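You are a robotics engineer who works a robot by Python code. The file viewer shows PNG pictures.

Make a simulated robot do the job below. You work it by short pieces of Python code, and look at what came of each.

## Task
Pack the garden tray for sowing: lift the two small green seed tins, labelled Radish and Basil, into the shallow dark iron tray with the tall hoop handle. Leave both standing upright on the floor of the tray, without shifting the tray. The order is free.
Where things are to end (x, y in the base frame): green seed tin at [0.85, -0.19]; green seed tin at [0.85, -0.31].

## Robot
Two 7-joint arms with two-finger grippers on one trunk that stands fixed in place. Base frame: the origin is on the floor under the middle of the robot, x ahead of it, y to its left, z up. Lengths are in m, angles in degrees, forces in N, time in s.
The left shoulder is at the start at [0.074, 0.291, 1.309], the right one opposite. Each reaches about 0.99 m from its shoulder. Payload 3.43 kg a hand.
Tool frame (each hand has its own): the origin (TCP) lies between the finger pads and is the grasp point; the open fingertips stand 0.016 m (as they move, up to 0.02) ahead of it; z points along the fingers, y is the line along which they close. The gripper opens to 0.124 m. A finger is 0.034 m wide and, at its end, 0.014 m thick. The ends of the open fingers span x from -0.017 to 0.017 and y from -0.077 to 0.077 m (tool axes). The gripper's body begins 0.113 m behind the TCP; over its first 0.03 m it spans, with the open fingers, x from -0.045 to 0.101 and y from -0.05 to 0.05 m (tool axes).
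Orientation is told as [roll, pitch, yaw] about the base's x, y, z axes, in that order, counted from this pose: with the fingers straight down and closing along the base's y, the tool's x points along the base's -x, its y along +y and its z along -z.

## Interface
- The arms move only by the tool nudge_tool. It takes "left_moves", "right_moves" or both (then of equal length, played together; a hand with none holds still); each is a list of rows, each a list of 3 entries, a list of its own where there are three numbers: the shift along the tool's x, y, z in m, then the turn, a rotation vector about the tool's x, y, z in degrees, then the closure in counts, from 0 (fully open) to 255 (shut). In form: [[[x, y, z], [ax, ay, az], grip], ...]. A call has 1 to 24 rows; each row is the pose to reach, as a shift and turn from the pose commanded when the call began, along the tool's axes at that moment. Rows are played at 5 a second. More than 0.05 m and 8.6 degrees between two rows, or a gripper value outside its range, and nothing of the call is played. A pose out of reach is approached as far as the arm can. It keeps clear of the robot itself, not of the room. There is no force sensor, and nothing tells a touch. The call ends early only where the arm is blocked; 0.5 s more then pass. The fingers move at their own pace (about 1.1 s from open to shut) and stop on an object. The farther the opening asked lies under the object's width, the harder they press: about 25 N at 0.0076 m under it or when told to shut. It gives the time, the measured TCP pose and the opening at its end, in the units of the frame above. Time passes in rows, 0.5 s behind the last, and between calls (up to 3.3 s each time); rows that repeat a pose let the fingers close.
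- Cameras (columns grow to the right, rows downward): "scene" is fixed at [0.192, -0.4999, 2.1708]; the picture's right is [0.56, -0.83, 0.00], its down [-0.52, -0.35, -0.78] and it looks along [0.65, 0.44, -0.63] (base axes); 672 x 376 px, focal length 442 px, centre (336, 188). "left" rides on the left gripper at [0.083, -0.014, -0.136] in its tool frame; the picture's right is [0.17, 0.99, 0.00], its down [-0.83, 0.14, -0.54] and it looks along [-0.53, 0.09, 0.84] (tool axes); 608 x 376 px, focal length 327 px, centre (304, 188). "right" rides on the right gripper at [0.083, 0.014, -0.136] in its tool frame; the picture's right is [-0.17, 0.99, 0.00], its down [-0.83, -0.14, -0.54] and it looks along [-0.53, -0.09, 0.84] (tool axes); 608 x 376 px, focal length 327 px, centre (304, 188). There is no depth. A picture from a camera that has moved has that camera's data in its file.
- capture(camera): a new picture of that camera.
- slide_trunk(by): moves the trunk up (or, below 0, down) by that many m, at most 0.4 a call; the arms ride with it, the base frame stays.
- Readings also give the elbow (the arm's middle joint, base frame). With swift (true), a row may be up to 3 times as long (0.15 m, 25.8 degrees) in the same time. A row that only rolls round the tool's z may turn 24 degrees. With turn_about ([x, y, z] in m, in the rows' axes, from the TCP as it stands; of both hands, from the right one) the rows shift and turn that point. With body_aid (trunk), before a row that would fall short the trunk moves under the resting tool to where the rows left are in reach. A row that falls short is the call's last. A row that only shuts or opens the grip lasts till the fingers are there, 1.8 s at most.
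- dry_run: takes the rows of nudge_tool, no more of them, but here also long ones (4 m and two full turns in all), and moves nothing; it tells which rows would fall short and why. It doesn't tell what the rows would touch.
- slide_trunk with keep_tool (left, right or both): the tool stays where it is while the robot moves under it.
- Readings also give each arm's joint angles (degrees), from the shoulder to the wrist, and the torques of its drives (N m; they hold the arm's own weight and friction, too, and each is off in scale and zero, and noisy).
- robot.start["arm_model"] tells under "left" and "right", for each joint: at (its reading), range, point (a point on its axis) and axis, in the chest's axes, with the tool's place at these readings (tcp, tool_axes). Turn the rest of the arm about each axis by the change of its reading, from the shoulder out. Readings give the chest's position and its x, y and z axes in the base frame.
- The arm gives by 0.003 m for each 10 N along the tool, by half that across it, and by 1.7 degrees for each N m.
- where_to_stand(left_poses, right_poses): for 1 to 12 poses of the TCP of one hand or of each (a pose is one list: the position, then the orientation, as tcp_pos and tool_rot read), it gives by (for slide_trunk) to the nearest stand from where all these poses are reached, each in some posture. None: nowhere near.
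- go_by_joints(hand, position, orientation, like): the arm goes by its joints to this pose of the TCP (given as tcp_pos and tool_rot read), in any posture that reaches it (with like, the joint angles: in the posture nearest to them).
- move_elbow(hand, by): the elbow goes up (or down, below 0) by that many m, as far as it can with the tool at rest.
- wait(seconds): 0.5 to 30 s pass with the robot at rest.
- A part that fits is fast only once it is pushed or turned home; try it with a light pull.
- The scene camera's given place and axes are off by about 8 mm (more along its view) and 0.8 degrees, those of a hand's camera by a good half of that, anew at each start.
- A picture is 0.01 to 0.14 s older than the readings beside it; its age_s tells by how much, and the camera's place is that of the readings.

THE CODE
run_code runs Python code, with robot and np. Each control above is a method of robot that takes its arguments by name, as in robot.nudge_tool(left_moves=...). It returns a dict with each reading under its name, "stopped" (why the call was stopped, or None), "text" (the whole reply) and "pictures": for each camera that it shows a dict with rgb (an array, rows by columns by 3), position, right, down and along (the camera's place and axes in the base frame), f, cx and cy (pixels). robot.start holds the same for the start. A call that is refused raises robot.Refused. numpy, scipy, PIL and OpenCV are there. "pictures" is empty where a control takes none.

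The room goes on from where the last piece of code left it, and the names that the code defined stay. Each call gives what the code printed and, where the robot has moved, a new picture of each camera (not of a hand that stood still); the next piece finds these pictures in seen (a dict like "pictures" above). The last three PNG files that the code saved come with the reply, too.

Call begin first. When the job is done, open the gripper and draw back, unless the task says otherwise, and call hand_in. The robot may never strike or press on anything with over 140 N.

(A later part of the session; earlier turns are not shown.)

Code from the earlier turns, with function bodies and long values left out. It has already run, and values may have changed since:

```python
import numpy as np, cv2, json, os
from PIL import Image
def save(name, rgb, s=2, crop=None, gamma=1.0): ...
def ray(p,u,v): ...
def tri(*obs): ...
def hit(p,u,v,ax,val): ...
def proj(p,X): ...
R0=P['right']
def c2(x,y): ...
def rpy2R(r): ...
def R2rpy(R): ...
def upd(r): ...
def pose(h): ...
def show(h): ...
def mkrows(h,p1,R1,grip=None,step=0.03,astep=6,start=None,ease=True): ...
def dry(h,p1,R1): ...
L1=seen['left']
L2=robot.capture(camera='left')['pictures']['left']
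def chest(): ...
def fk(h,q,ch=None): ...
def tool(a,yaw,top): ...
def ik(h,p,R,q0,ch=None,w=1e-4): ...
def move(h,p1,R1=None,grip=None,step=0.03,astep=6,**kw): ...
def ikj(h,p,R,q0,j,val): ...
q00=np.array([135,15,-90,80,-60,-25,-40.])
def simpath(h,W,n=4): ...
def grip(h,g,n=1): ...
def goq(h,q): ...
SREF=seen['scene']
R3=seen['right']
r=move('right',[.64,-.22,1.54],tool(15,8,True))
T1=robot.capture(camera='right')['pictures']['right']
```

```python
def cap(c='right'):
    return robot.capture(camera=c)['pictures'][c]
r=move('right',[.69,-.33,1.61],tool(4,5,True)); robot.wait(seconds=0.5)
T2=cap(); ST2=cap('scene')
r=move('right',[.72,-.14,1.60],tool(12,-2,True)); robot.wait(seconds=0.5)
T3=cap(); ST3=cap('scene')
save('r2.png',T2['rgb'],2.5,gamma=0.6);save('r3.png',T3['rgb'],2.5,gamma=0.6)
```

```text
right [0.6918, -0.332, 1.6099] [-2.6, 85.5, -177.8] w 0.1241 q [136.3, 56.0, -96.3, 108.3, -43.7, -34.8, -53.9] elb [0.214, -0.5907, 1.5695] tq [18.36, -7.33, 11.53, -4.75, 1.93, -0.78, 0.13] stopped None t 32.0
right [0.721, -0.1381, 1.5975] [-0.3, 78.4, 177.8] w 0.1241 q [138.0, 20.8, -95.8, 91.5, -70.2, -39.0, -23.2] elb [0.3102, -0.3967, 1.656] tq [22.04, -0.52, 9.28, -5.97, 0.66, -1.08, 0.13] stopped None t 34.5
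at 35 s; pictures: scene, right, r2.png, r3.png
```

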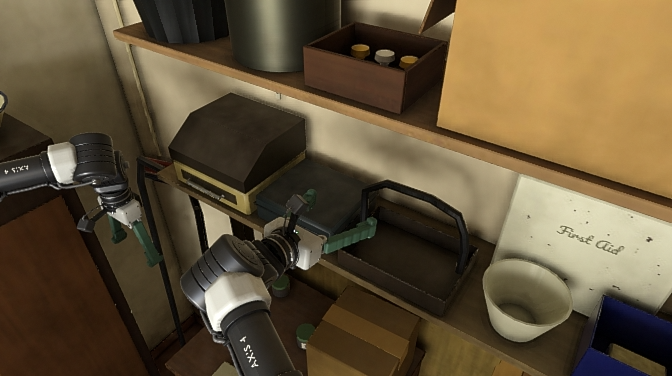

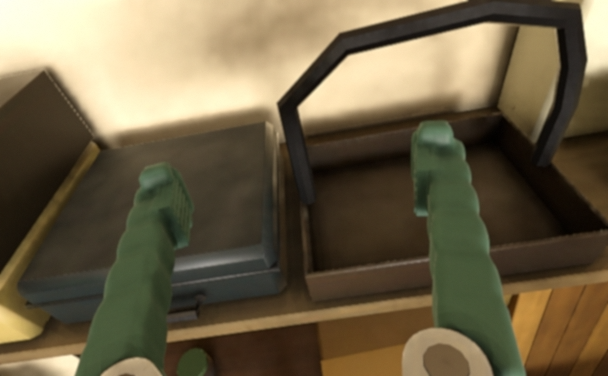

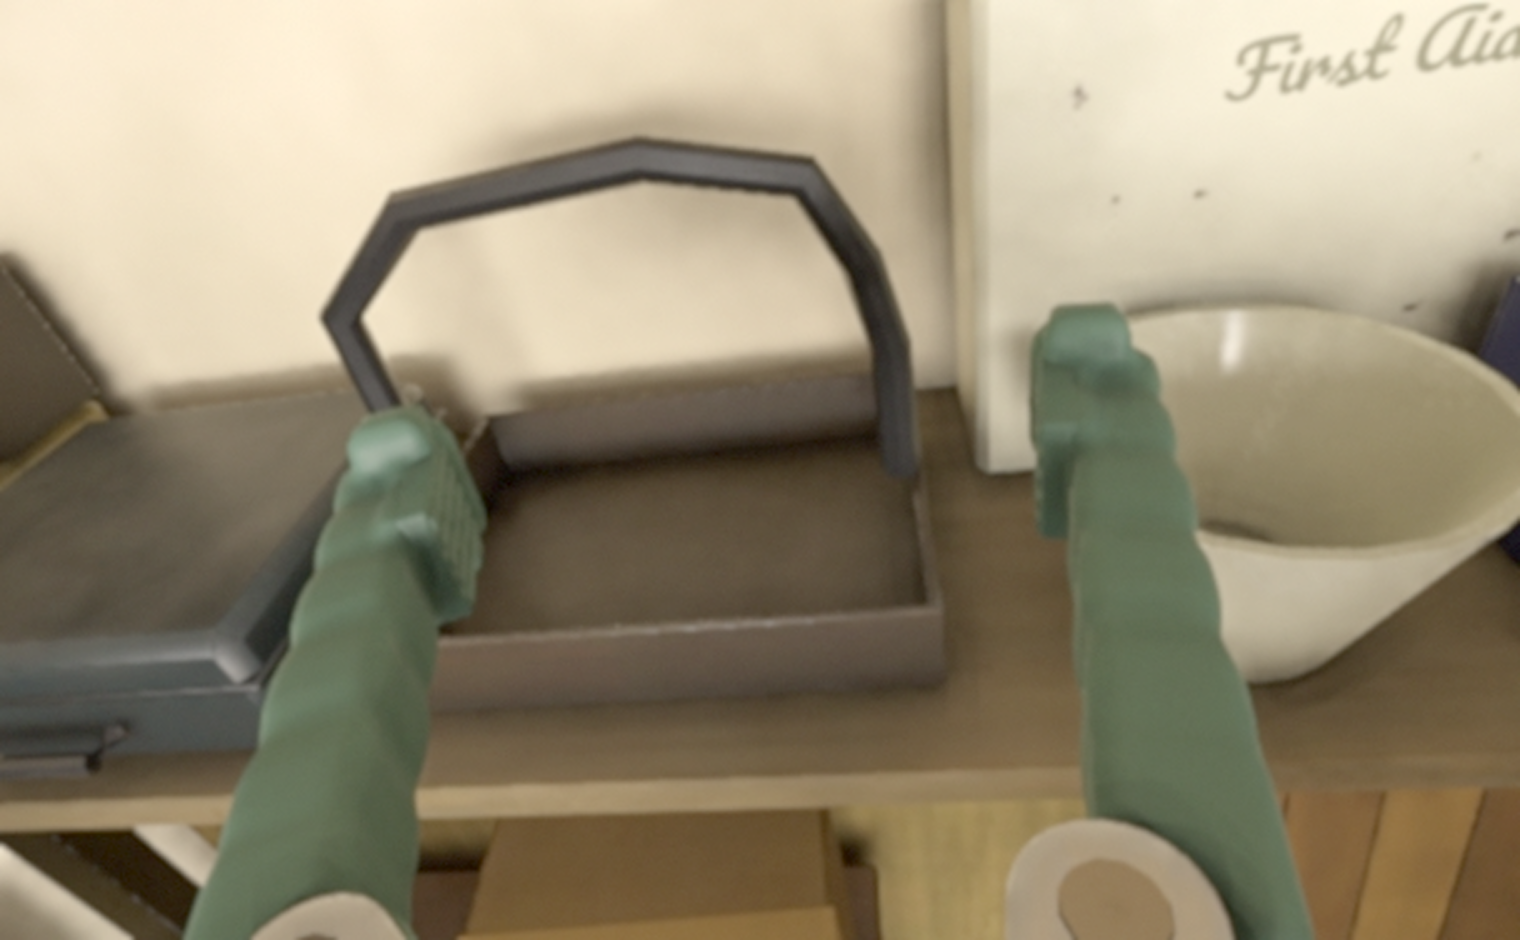

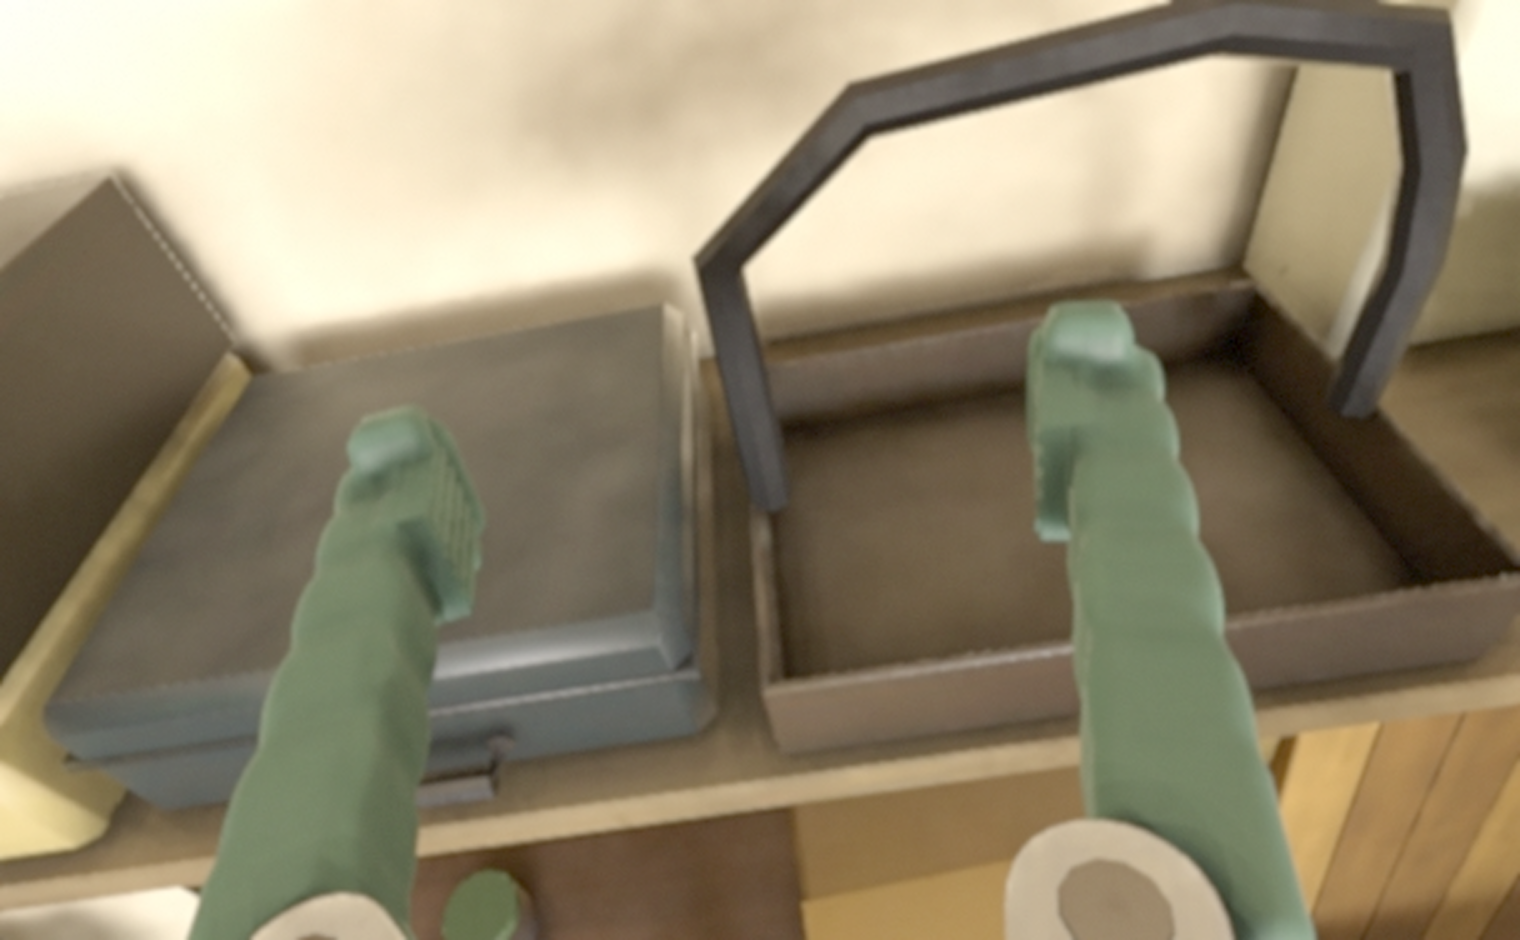

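```python
S4=seen['scene'];T3b=seen['right']
def crop(p,c,s=3,g=0.6):
    im=p['rgb'][c[1]:c[3],c[0]:c[2]];im=(255*(im/255.)**g).astype(np.uint8)
    return cv2.resize(im,None,fx=s,fy=s,interpolation=cv2.INTER_CUBIC)
c=(280,150,530,330)
Image.fromarray(np.vstack([np.hstack([crop(SREF,c),crop(ST2,c)]),np.hstack([crop(ST3,c),crop(S4,c)])])).save('cmp.png')
d=np.abs(S4['rgb'].astype(float)/S4['rgb'].mean()-SREF['rgb'].astype(float)/SREF['rgb'].mean()).mean(2)
Image.fromarray(cv2.resize(np.clip(d*400,0,255).astype(np.uint8),None,fx=2,fy=2)).save('diff.png')
def u(p,x,y): return (p,x/2.5,y/2.5)
print('T1/T2 FR top',tri(u(T1,1268,283),u(T2,941,605)))
print('T1/T2 FR bot',tri(u(T1,1243,377),u(T2,946,682)))
print('T1/T2 BL top',tri(u(T1,668,122),u(T2,488,416)))
print('T1/T2 hoop R foot',tri(u(T1,1183,165),u(T2,902,477)))
print('first aid corner',tri(u(T1,1243,187),u(T2,985,473)))
print('case corner',tri(u(T1,500,362),u(T2,255,686),u(T3,697,672)))
print('case handle',tri(u(T1,332,445),u(T2,92,767),u(T3,492,790)))
print('radio corner',tri(u(T1,222,110),u(T2,97,403),u(T3,235,355)))
```

```text
T1/T2 FR top (array([ 0.7837, -0.3714,  1.4653]), [0.0004, 0.0004])
T1/T2 FR bot (array([ 0.7771, -0.3712,  1.4273]), [0.0004, 0.0004])
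T1/T2 BL top (array([ 0.9559, -0.1242,  1.4677]), [0.0001, 0.0001])
T1/T2 hoop R foot (array([ 0.863 , -0.3617,  1.4671]), [0.0002, 0.0002])
first aid corner (array([ 0.9074, -0.4055,  1.4285]), [0.0009, 0.0009])
case corner (array([ 0.7547, -0.0984,  1.4756]), [0.0024, 0.0006, 0.0017])
case handle (array([ 0.7348, -0.023 ,  1.4546]), [0.0012, 0.0005, 0.0008])
radio corner (array([0.9808, 0.1486, 1.4947]), [0.0016, 0.0005, 0.0012])
at 35 s; pictures: cmp.png, diff.png
```

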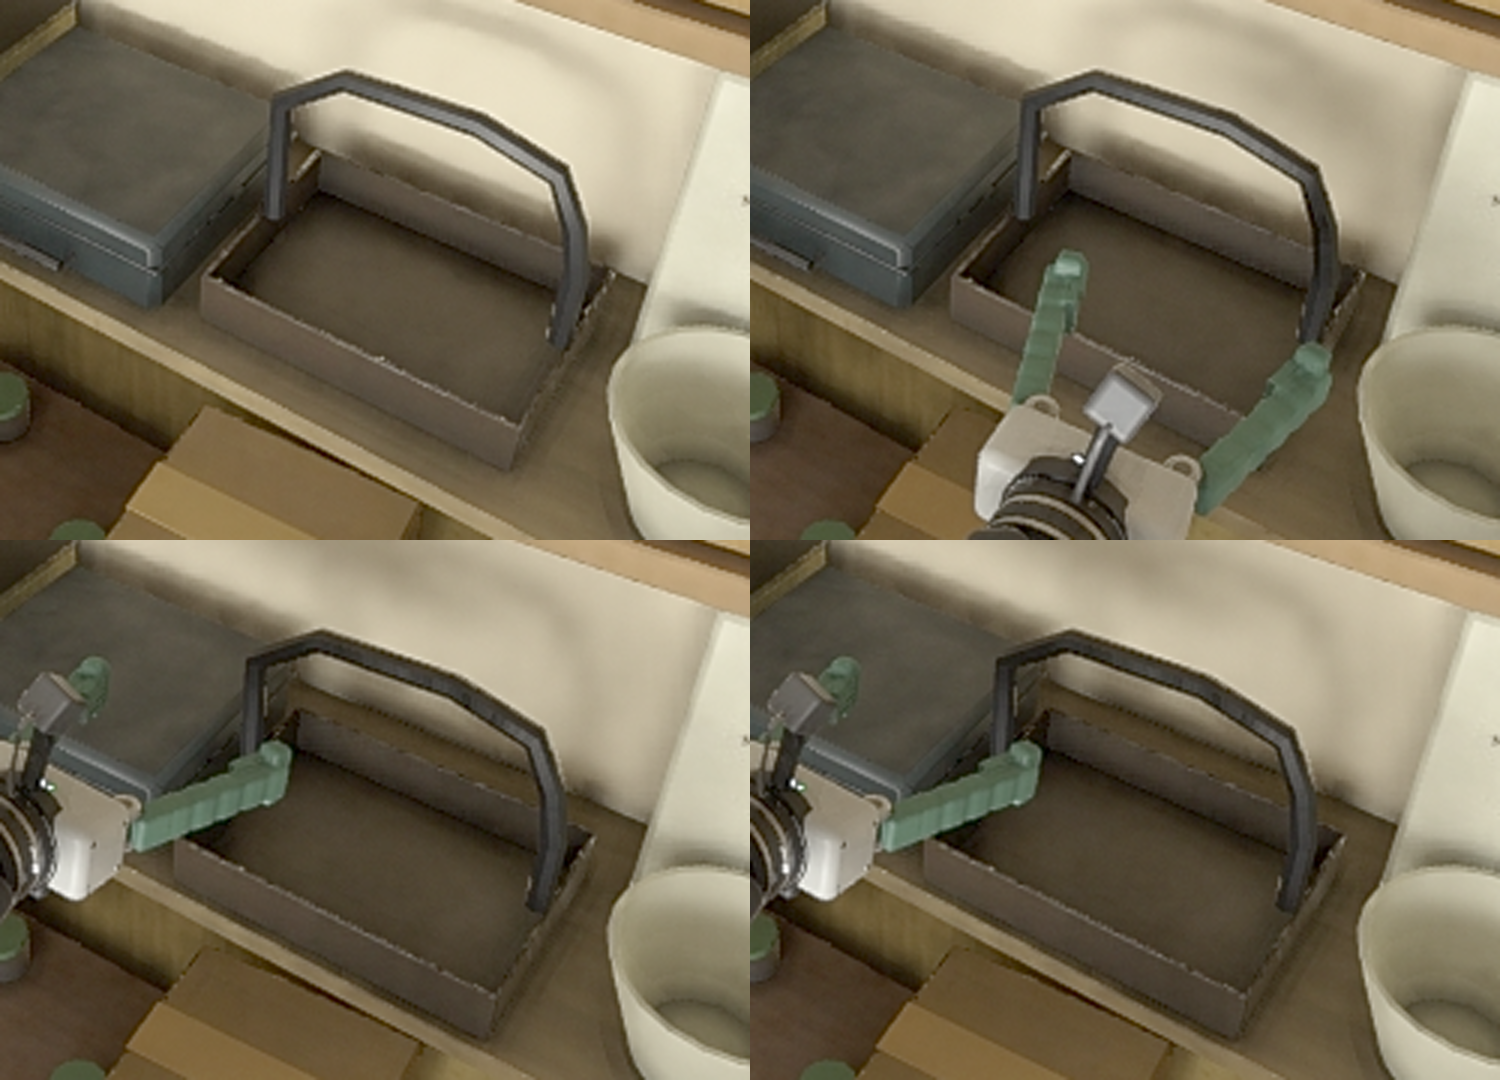

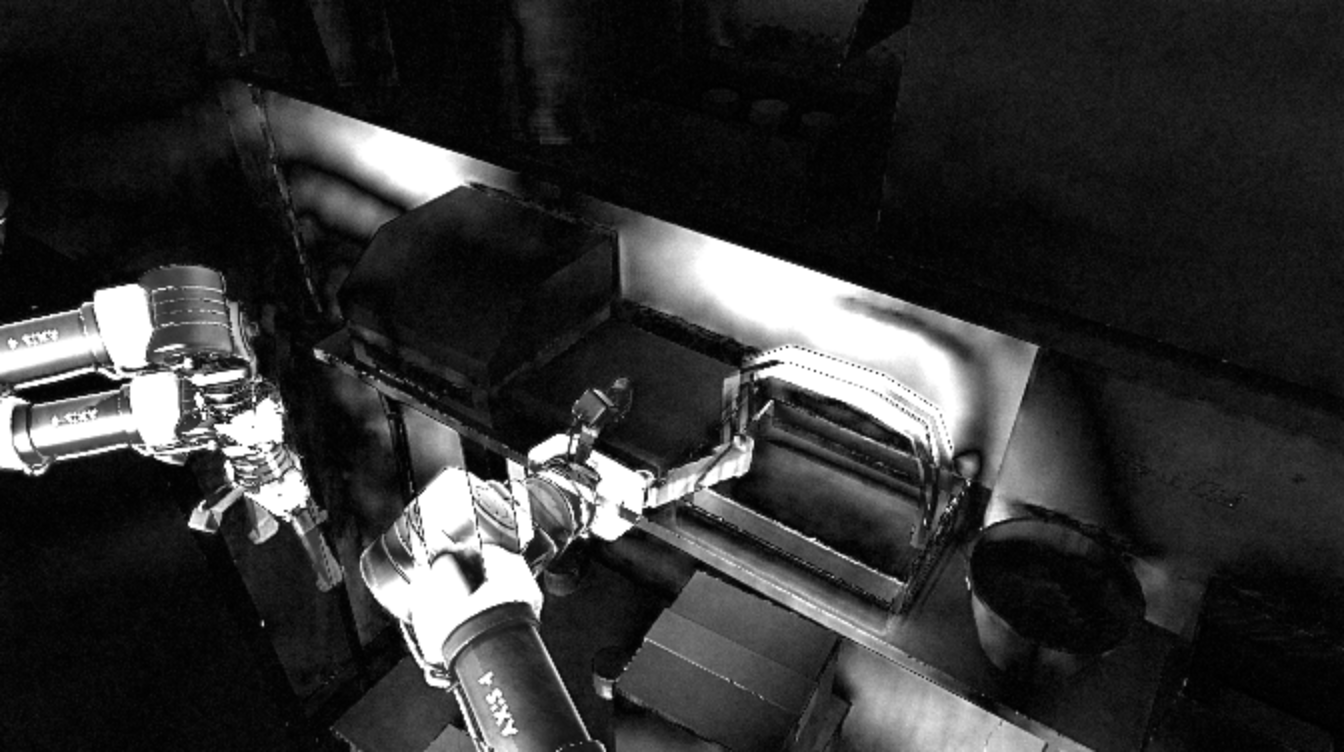

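```python
r=move('right',[.64,-.22,1.54],tool(15,8,True)); robot.wait(seconds=1.5)
T4=cap(); ST4=cap('scene')
r=move('right',[.66,-.28,1.63],tool(6,5,True)); robot.wait(seconds=0.5)
T5=cap(); ST5=cap('scene')
save('r2.png',T4['rgb'],2.5,gamma=0.6);save('r3.png',T5['rgb'],2.5,gamma=0.6)
Image.fromarray(np.vstack([np.hstack([crop(SREF,c),crop(S4,c)]),np.hstack([crop(ST4,c),crop(ST5,c)])])).save('cmp.png')
```

```text
right [0.6374, -0.2199, 1.548] [0.3, 75.5, -171.2] w 0.1241 q [139.4, 44.3, -93.9, 117.9, -65.3, -33.8, -28.1] elb [0.2524, -0.54, 1.6109] tq [17.17, -4.29, 8.3, -5.31, 0.91, -1.08, 0.19] stopped None t 36.6
right [0.6625, -0.2815, 1.6243] [1.1, 83.2, -174.4] w 0.1241 q [140.1, 49.3, -91.7, 111.1, -59.3, -35.4, -40.4] elb [0.2333, -0.5604, 1.6005] tq [17.18, -5.67, 10.38, -4.84, 1.55, -1.09, 0.23] stopped None t 39.5
at 40 s; pictures: scene, right, r2.png, r3.png, cmp.png
```

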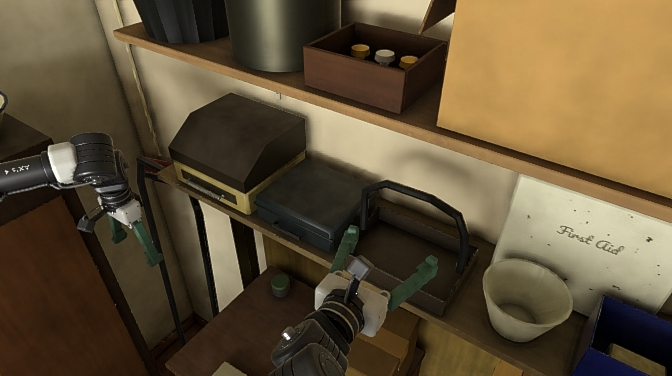

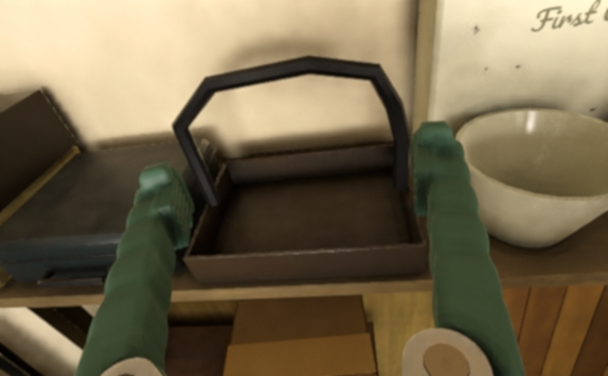

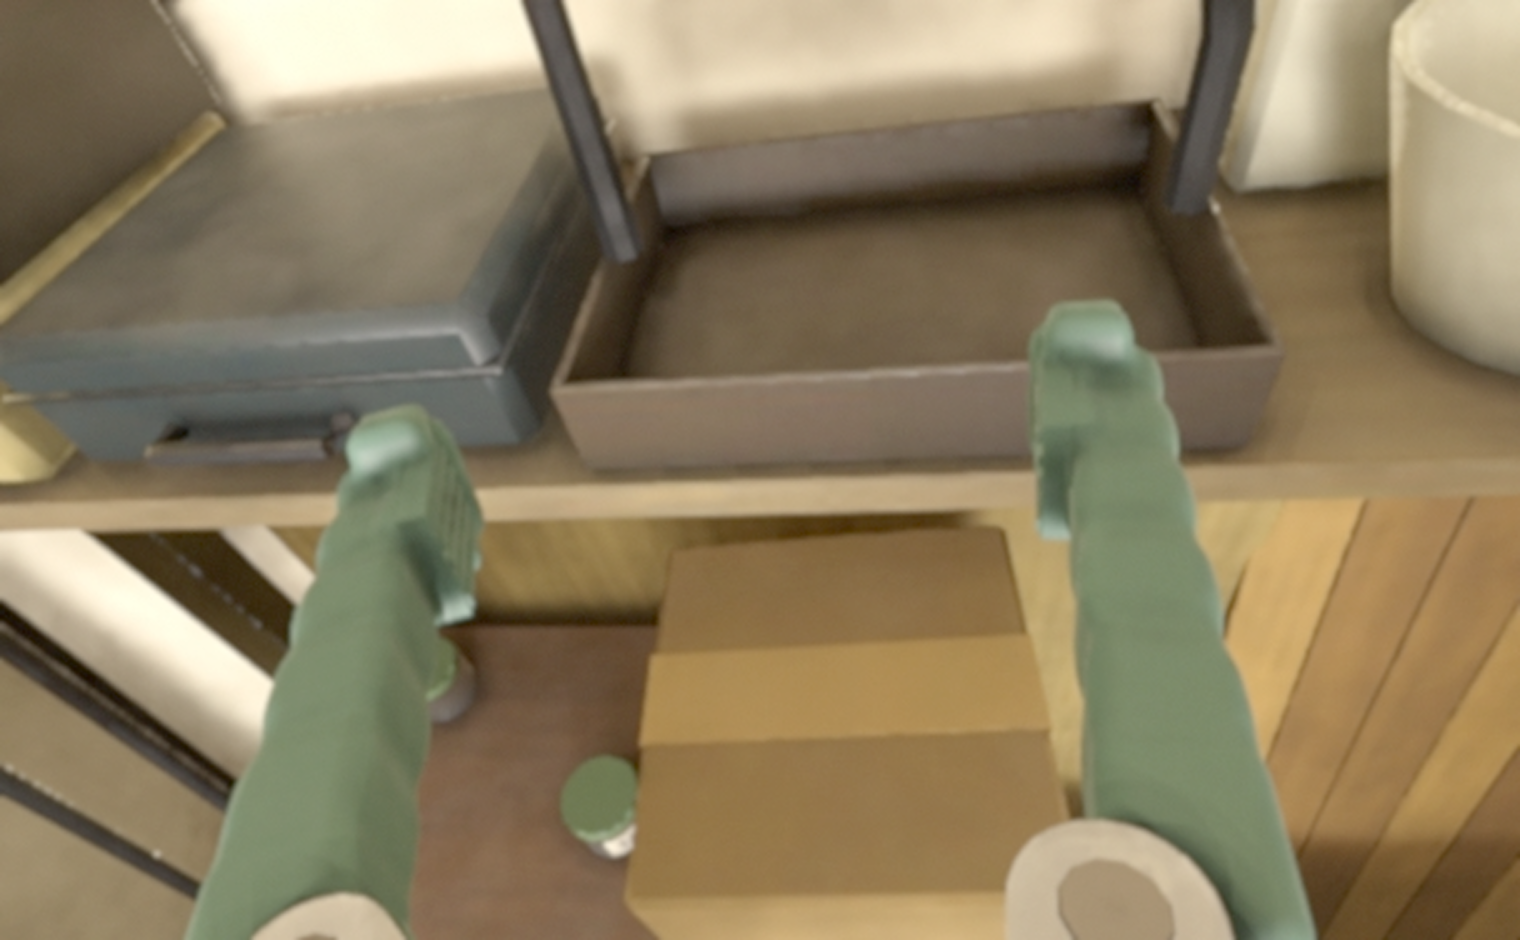

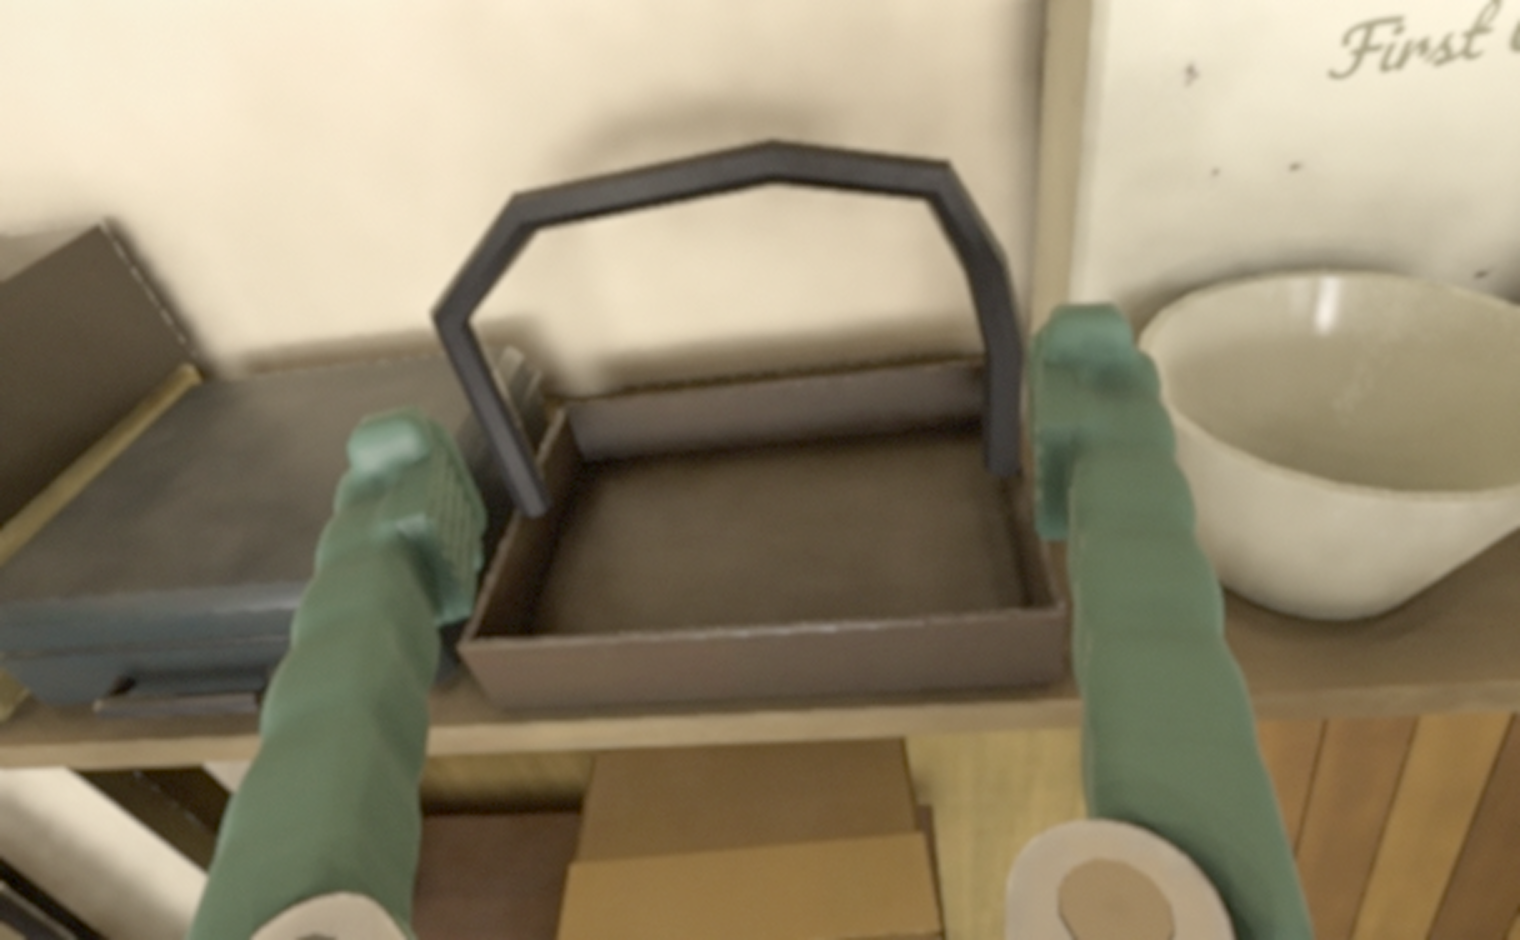

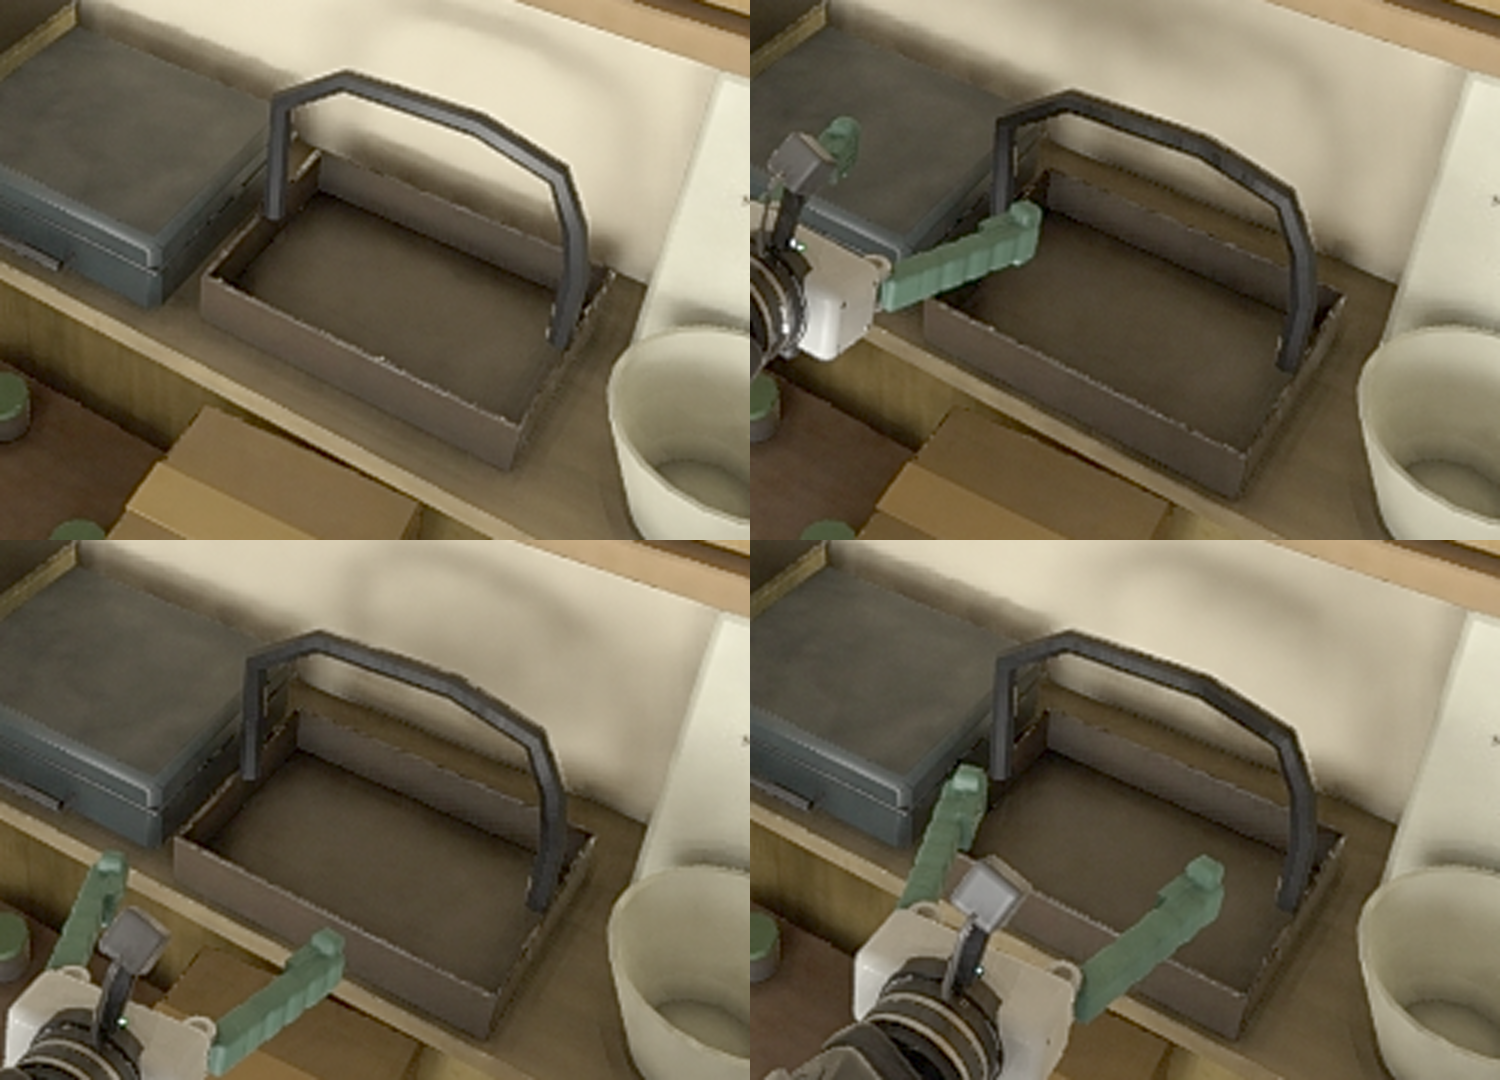

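```python
pts=dict(
FLt=[u(T4,553,388),u(T5,459,645),u(T3,764,686)],
FLb=[u(T4,592,470),u(T5,502,710),u(T3,784,756)],
FRt=[u(T4,1283,349),u(T5,1064,607)],
FRb=[u(T4,1250,448),u(T5,1064,682)],
BLt=[u(T4,648,157),u(T5,565,402)],
BLf=[u(T4,668,230),u(T5,582,463)],
BRt=[u(T4,1155,101),u(T3,1255,283)],
BRf=[u(T4,1138,188),u(T3,1240,352)],
hLf=[u(T4,624,262),u(T5,537,517),u(T3,773,511)],
hRf=[u(T4,1188,213),u(T5,1002,476),u(T3,1356,417)],
h1o=[u(T5,433,316),u(T3,696,262)],h1i=[u(T5,468,320),u(T3,743,266)],
h2o=[u(T5,515,196),u(T3,851,86)],h2i=[u(T5,535,231),u(T3,870,135)],
h3i=[u(T5,772,183),u(T3,1225,53)],
h4o=[u(T5,949,162),u(T3,1448,12)],h4i=[u(T5,928,199),u(T3,1394,70)],
)
TR={}
for k,v in pts.items():
    x,e=tri(*v);TR[k]=x;print(k,x,e)
print('shelf edge top',hit(T4,760/2.5,482/2.5,2,1.427),hit(T5,700/2.5,714/2.5,2,1.427),hit(T4,10/2.5,503/2.5,2,1.427),hit(T3,10/2.5,880/2.5,2,1.427))
print('shelf edge bottom',hit(T4,760/2.5,513/2.5,0,0.732),hit(T5,700/2.5,745/2.5,0,0.732))
print('tinA',tri((R3,266,54),u(T4,600,793),u(T1,603,790),(R0,511,249)))
print('tinB',tri(u(T3,480,908),(L1,326,295.5),(L2,355,298.3)))
print('box TFL',tri(u(T4,627,897),(R3,290,84)),'TBL',hit(T4,672/2.5,549/2.5,2,1.27))
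```

```text
FLt [ 0.7497 -0.1199  1.4687] [0.0021, 0.001, 0.0018]
FLb [ 0.7494 -0.1203  1.4213] [0.0014, 0.0008, 0.0006]
FRt [ 0.7576 -0.371   1.46  ] [0.0013, 0.0013]
FRb [ 0.7574 -0.3738  1.4114] [0.0007, 0.0007]
BLt [ 0.956  -0.1101  1.4514] [0.0014, 0.0014]
BLf [ 0.9303 -0.1183  1.4208] [0.0018, 0.0018]
BRt [ 0.9264 -0.3666  1.4667] [0.0011, 0.0011]
BRf [ 0.9231 -0.3666  1.4266] [0.0031, 0.0031]
hLf [ 0.8328 -0.1292  1.465 ] [0.0014, 0.0007, 0.0008]
hRf [ 0.8313 -0.3584  1.4672] [0.0011, 0.0009, 0.0005]
h1o [ 0.8355 -0.1232  1.5806] [0.0002, 0.0002]
h1i [ 0.8353 -0.1375  1.5767] [0.0001, 0.0001]
h2o [ 0.8361 -0.1762  1.6245] [0.0001, 0.0001]
h2i [ 0.8338 -0.1801  1.6111] [0.0001, 0.0001]
h3i [ 0.8284 -0.2741  1.6179] [0.0007, 0.0007]
h4o [ 0.836  -0.3372  1.6141] [0.0004, 0.0004]
h4i [ 0.8382 -0.3295  1.6002] [0.0008, 0.0008]
shelf edge top [ 0.7337 -0.1927  1.427 ] [ 0.7395 -0.2173  1.427 ] [0.7351 0.159  1.427 ] [0.7404 0.1812 1.427 ]
shelf edge bottom [ 0.732  -0.1902  1.4103] [ 0.732  -0.2156  1.4151]
tinA (array([ 0.728 , -0.0305,  1.1084]), [0.0025, 0.0019, 0.0022, 0.0052])
tinB (array([0.8207, 0.1362, 1.1198]), [0.0006, 0.0008, 0.0012])
box TFL (array([ 0.6316, -0.108 ,  1.2382]), [0.0018, 0.0018]) TBL [ 0.8187 -0.1046  1.27  ]
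at 40 s; pictures: none, as the robot has not moved
```

```python
dry('right',[.60,-.03,1.42],tool(22,5,True))
r=move('right',[.60,-.03,1.42],tool(22,5,True)); robot.wait(seconds=0.5)
A1=cap()
dry('right',[.61,-.02,1.22],tool(25,3,True))
r=move('right',[.61,-.02,1.22],tool(25,3,True)); robot.wait(seconds=0.5)
A2=cap()
save('r2.png',A1['rgb'],2.5,gamma=0.6);save('r3.png',A2['rgb'],2.5,gamma=0.6)
```

```text
every row is in reach
right [0.6006, -0.0311, 1.4212] [0.2, 68.5, -175.0] w 0.1241 q [142.4, 3.5, -114.3, 113.5, -71.4, -34.1, 16.8] elb [0.2974, -0.287, 1.6989] tq [18.76, 5.06, 7.4, -6.62, -0.55, -1.14, 0.12] stopped None t 42.9
every row is in reach
right [0.609, -0.0216, 1.2184] [0.2, 64.9, -176.6] w 0.1241 q [120.9, -6.3, -125.4, 106.5, -71.9, -49.6, 25.8] elb [0.37, -0.2229, 1.5696] tq [22.37, 4.09, 7.28, -4.09, -0.8, -1.13, 0.17] stopped None t 45.7
at 46 s; pictures: scene, right, r2.png, r3.png
```

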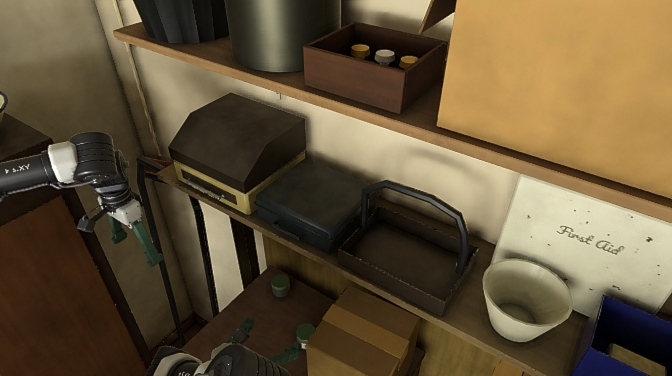

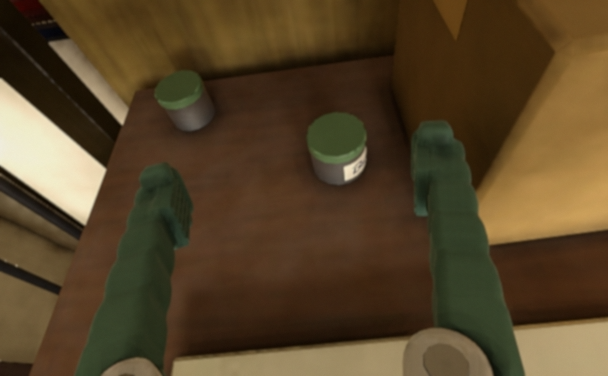

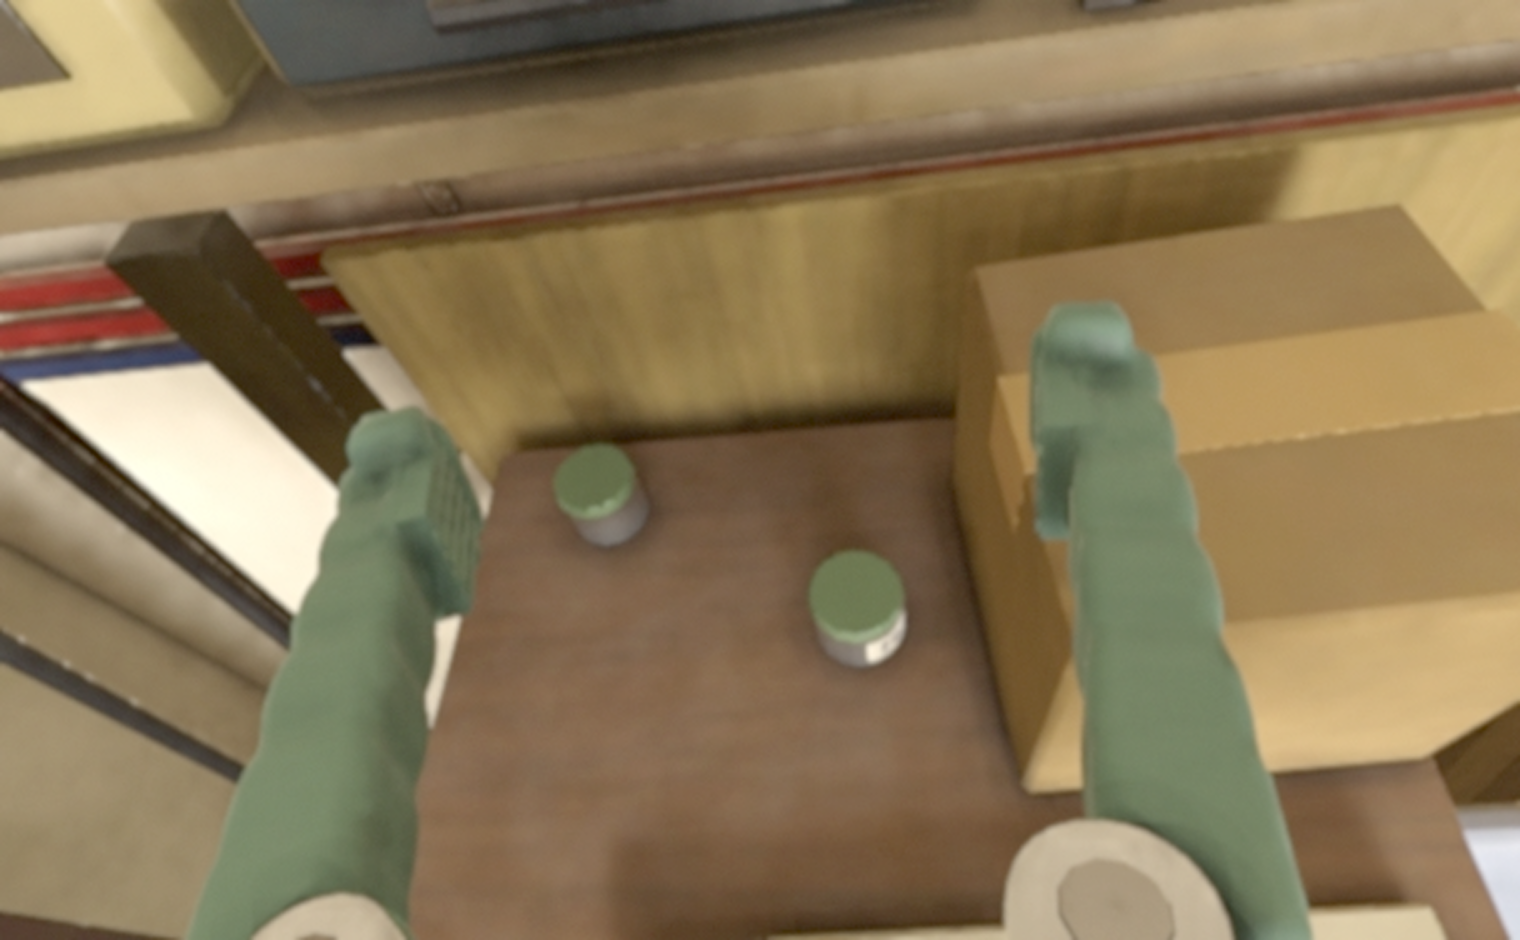

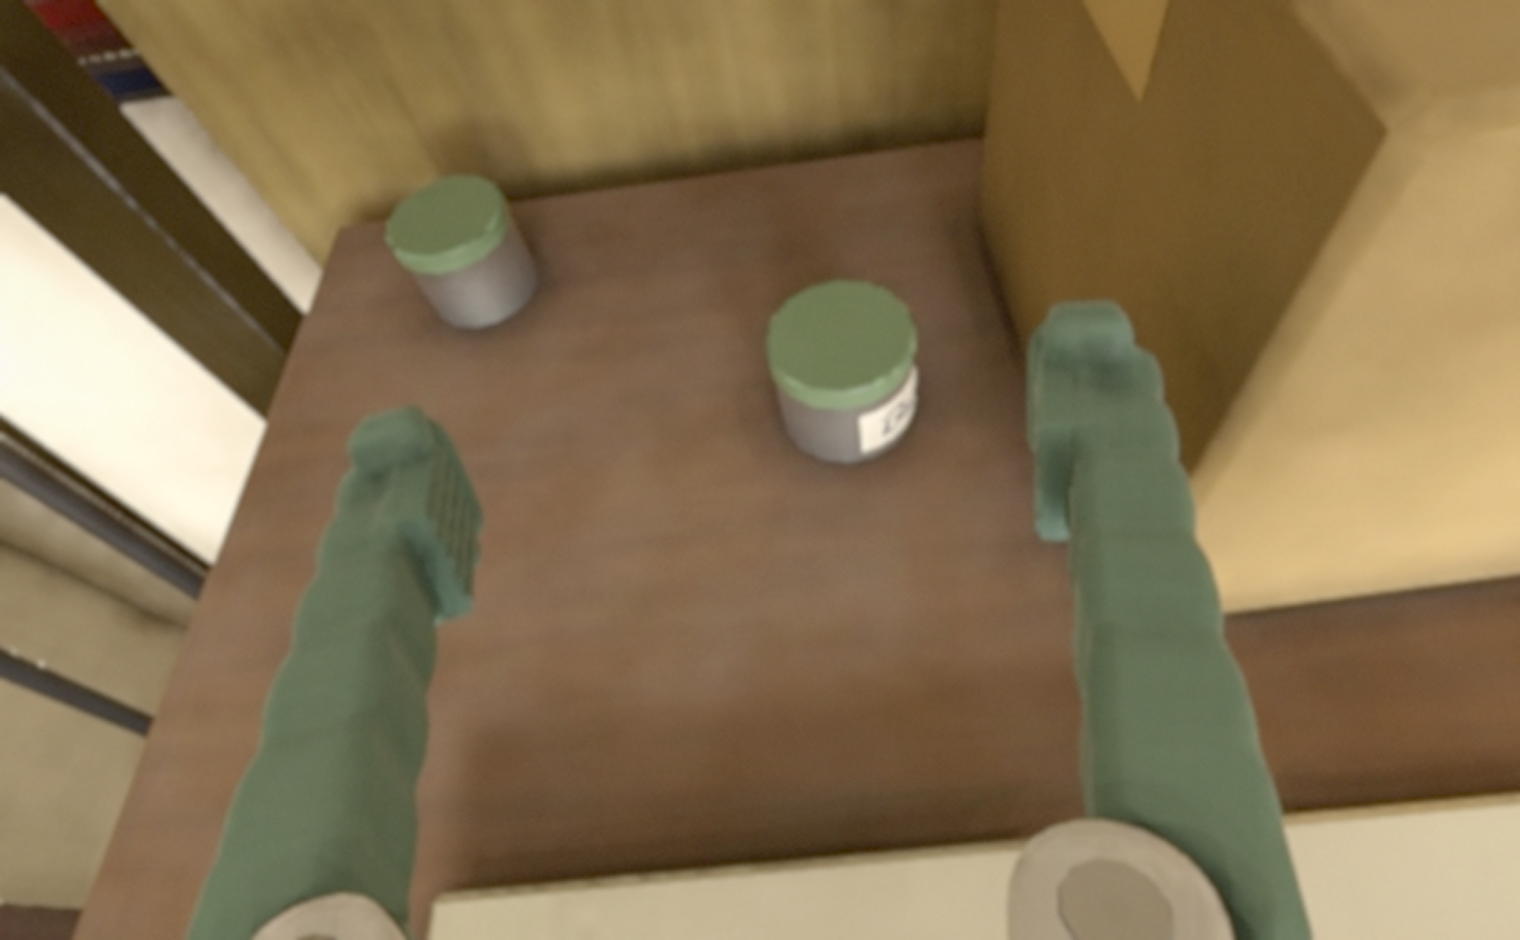

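```python
dry('right',[.70,.08,1.19],tool(25,25,True))
r=move('right',[.70,.08,1.19],tool(25,25,True)); robot.wait(seconds=0.5)
A3=cap()
dry('right',[.60,.03,1.15],tool(18,-5,True))
r=move('right',[.60,.03,1.16],tool(18,0,True)); robot.wait(seconds=0.5)
A4=cap()
save('r2.png',A3['rgb'],2.5,gamma=0.6);save('r3.png',A4['rgb'],2.5,gamma=0.6)
```

```text
every row is in reach
right [0.7017, 0.0817, 1.1924] [0.0, 64.8, -155.1] w 0.1241 q [110.6, 1.5, -126.2, 86.0, -18.6, -40.7, -39.3] elb [0.3921, -0.2736, 1.5031] tq [25.19, 2.07, 9.26, -4.43, 1.32, -0.75, 0.08] stopped None t 48.0
every row is in reach
right [0.5973, 0.0319, 1.16] [-1.3, 71.8, 178.9] w 0.1241 q [75.1, 2.2, -85.0, 94.3, -73.4, -94.8, -21.4] elb [0.3649, -0.2782, 1.2902] tq [22.64, -4.58, 10.3, 2.1, 0.43, -1.17, 0.2] stopped None t 50.2
at 51 s; pictures: scene, right, r2.png, r3.png
```

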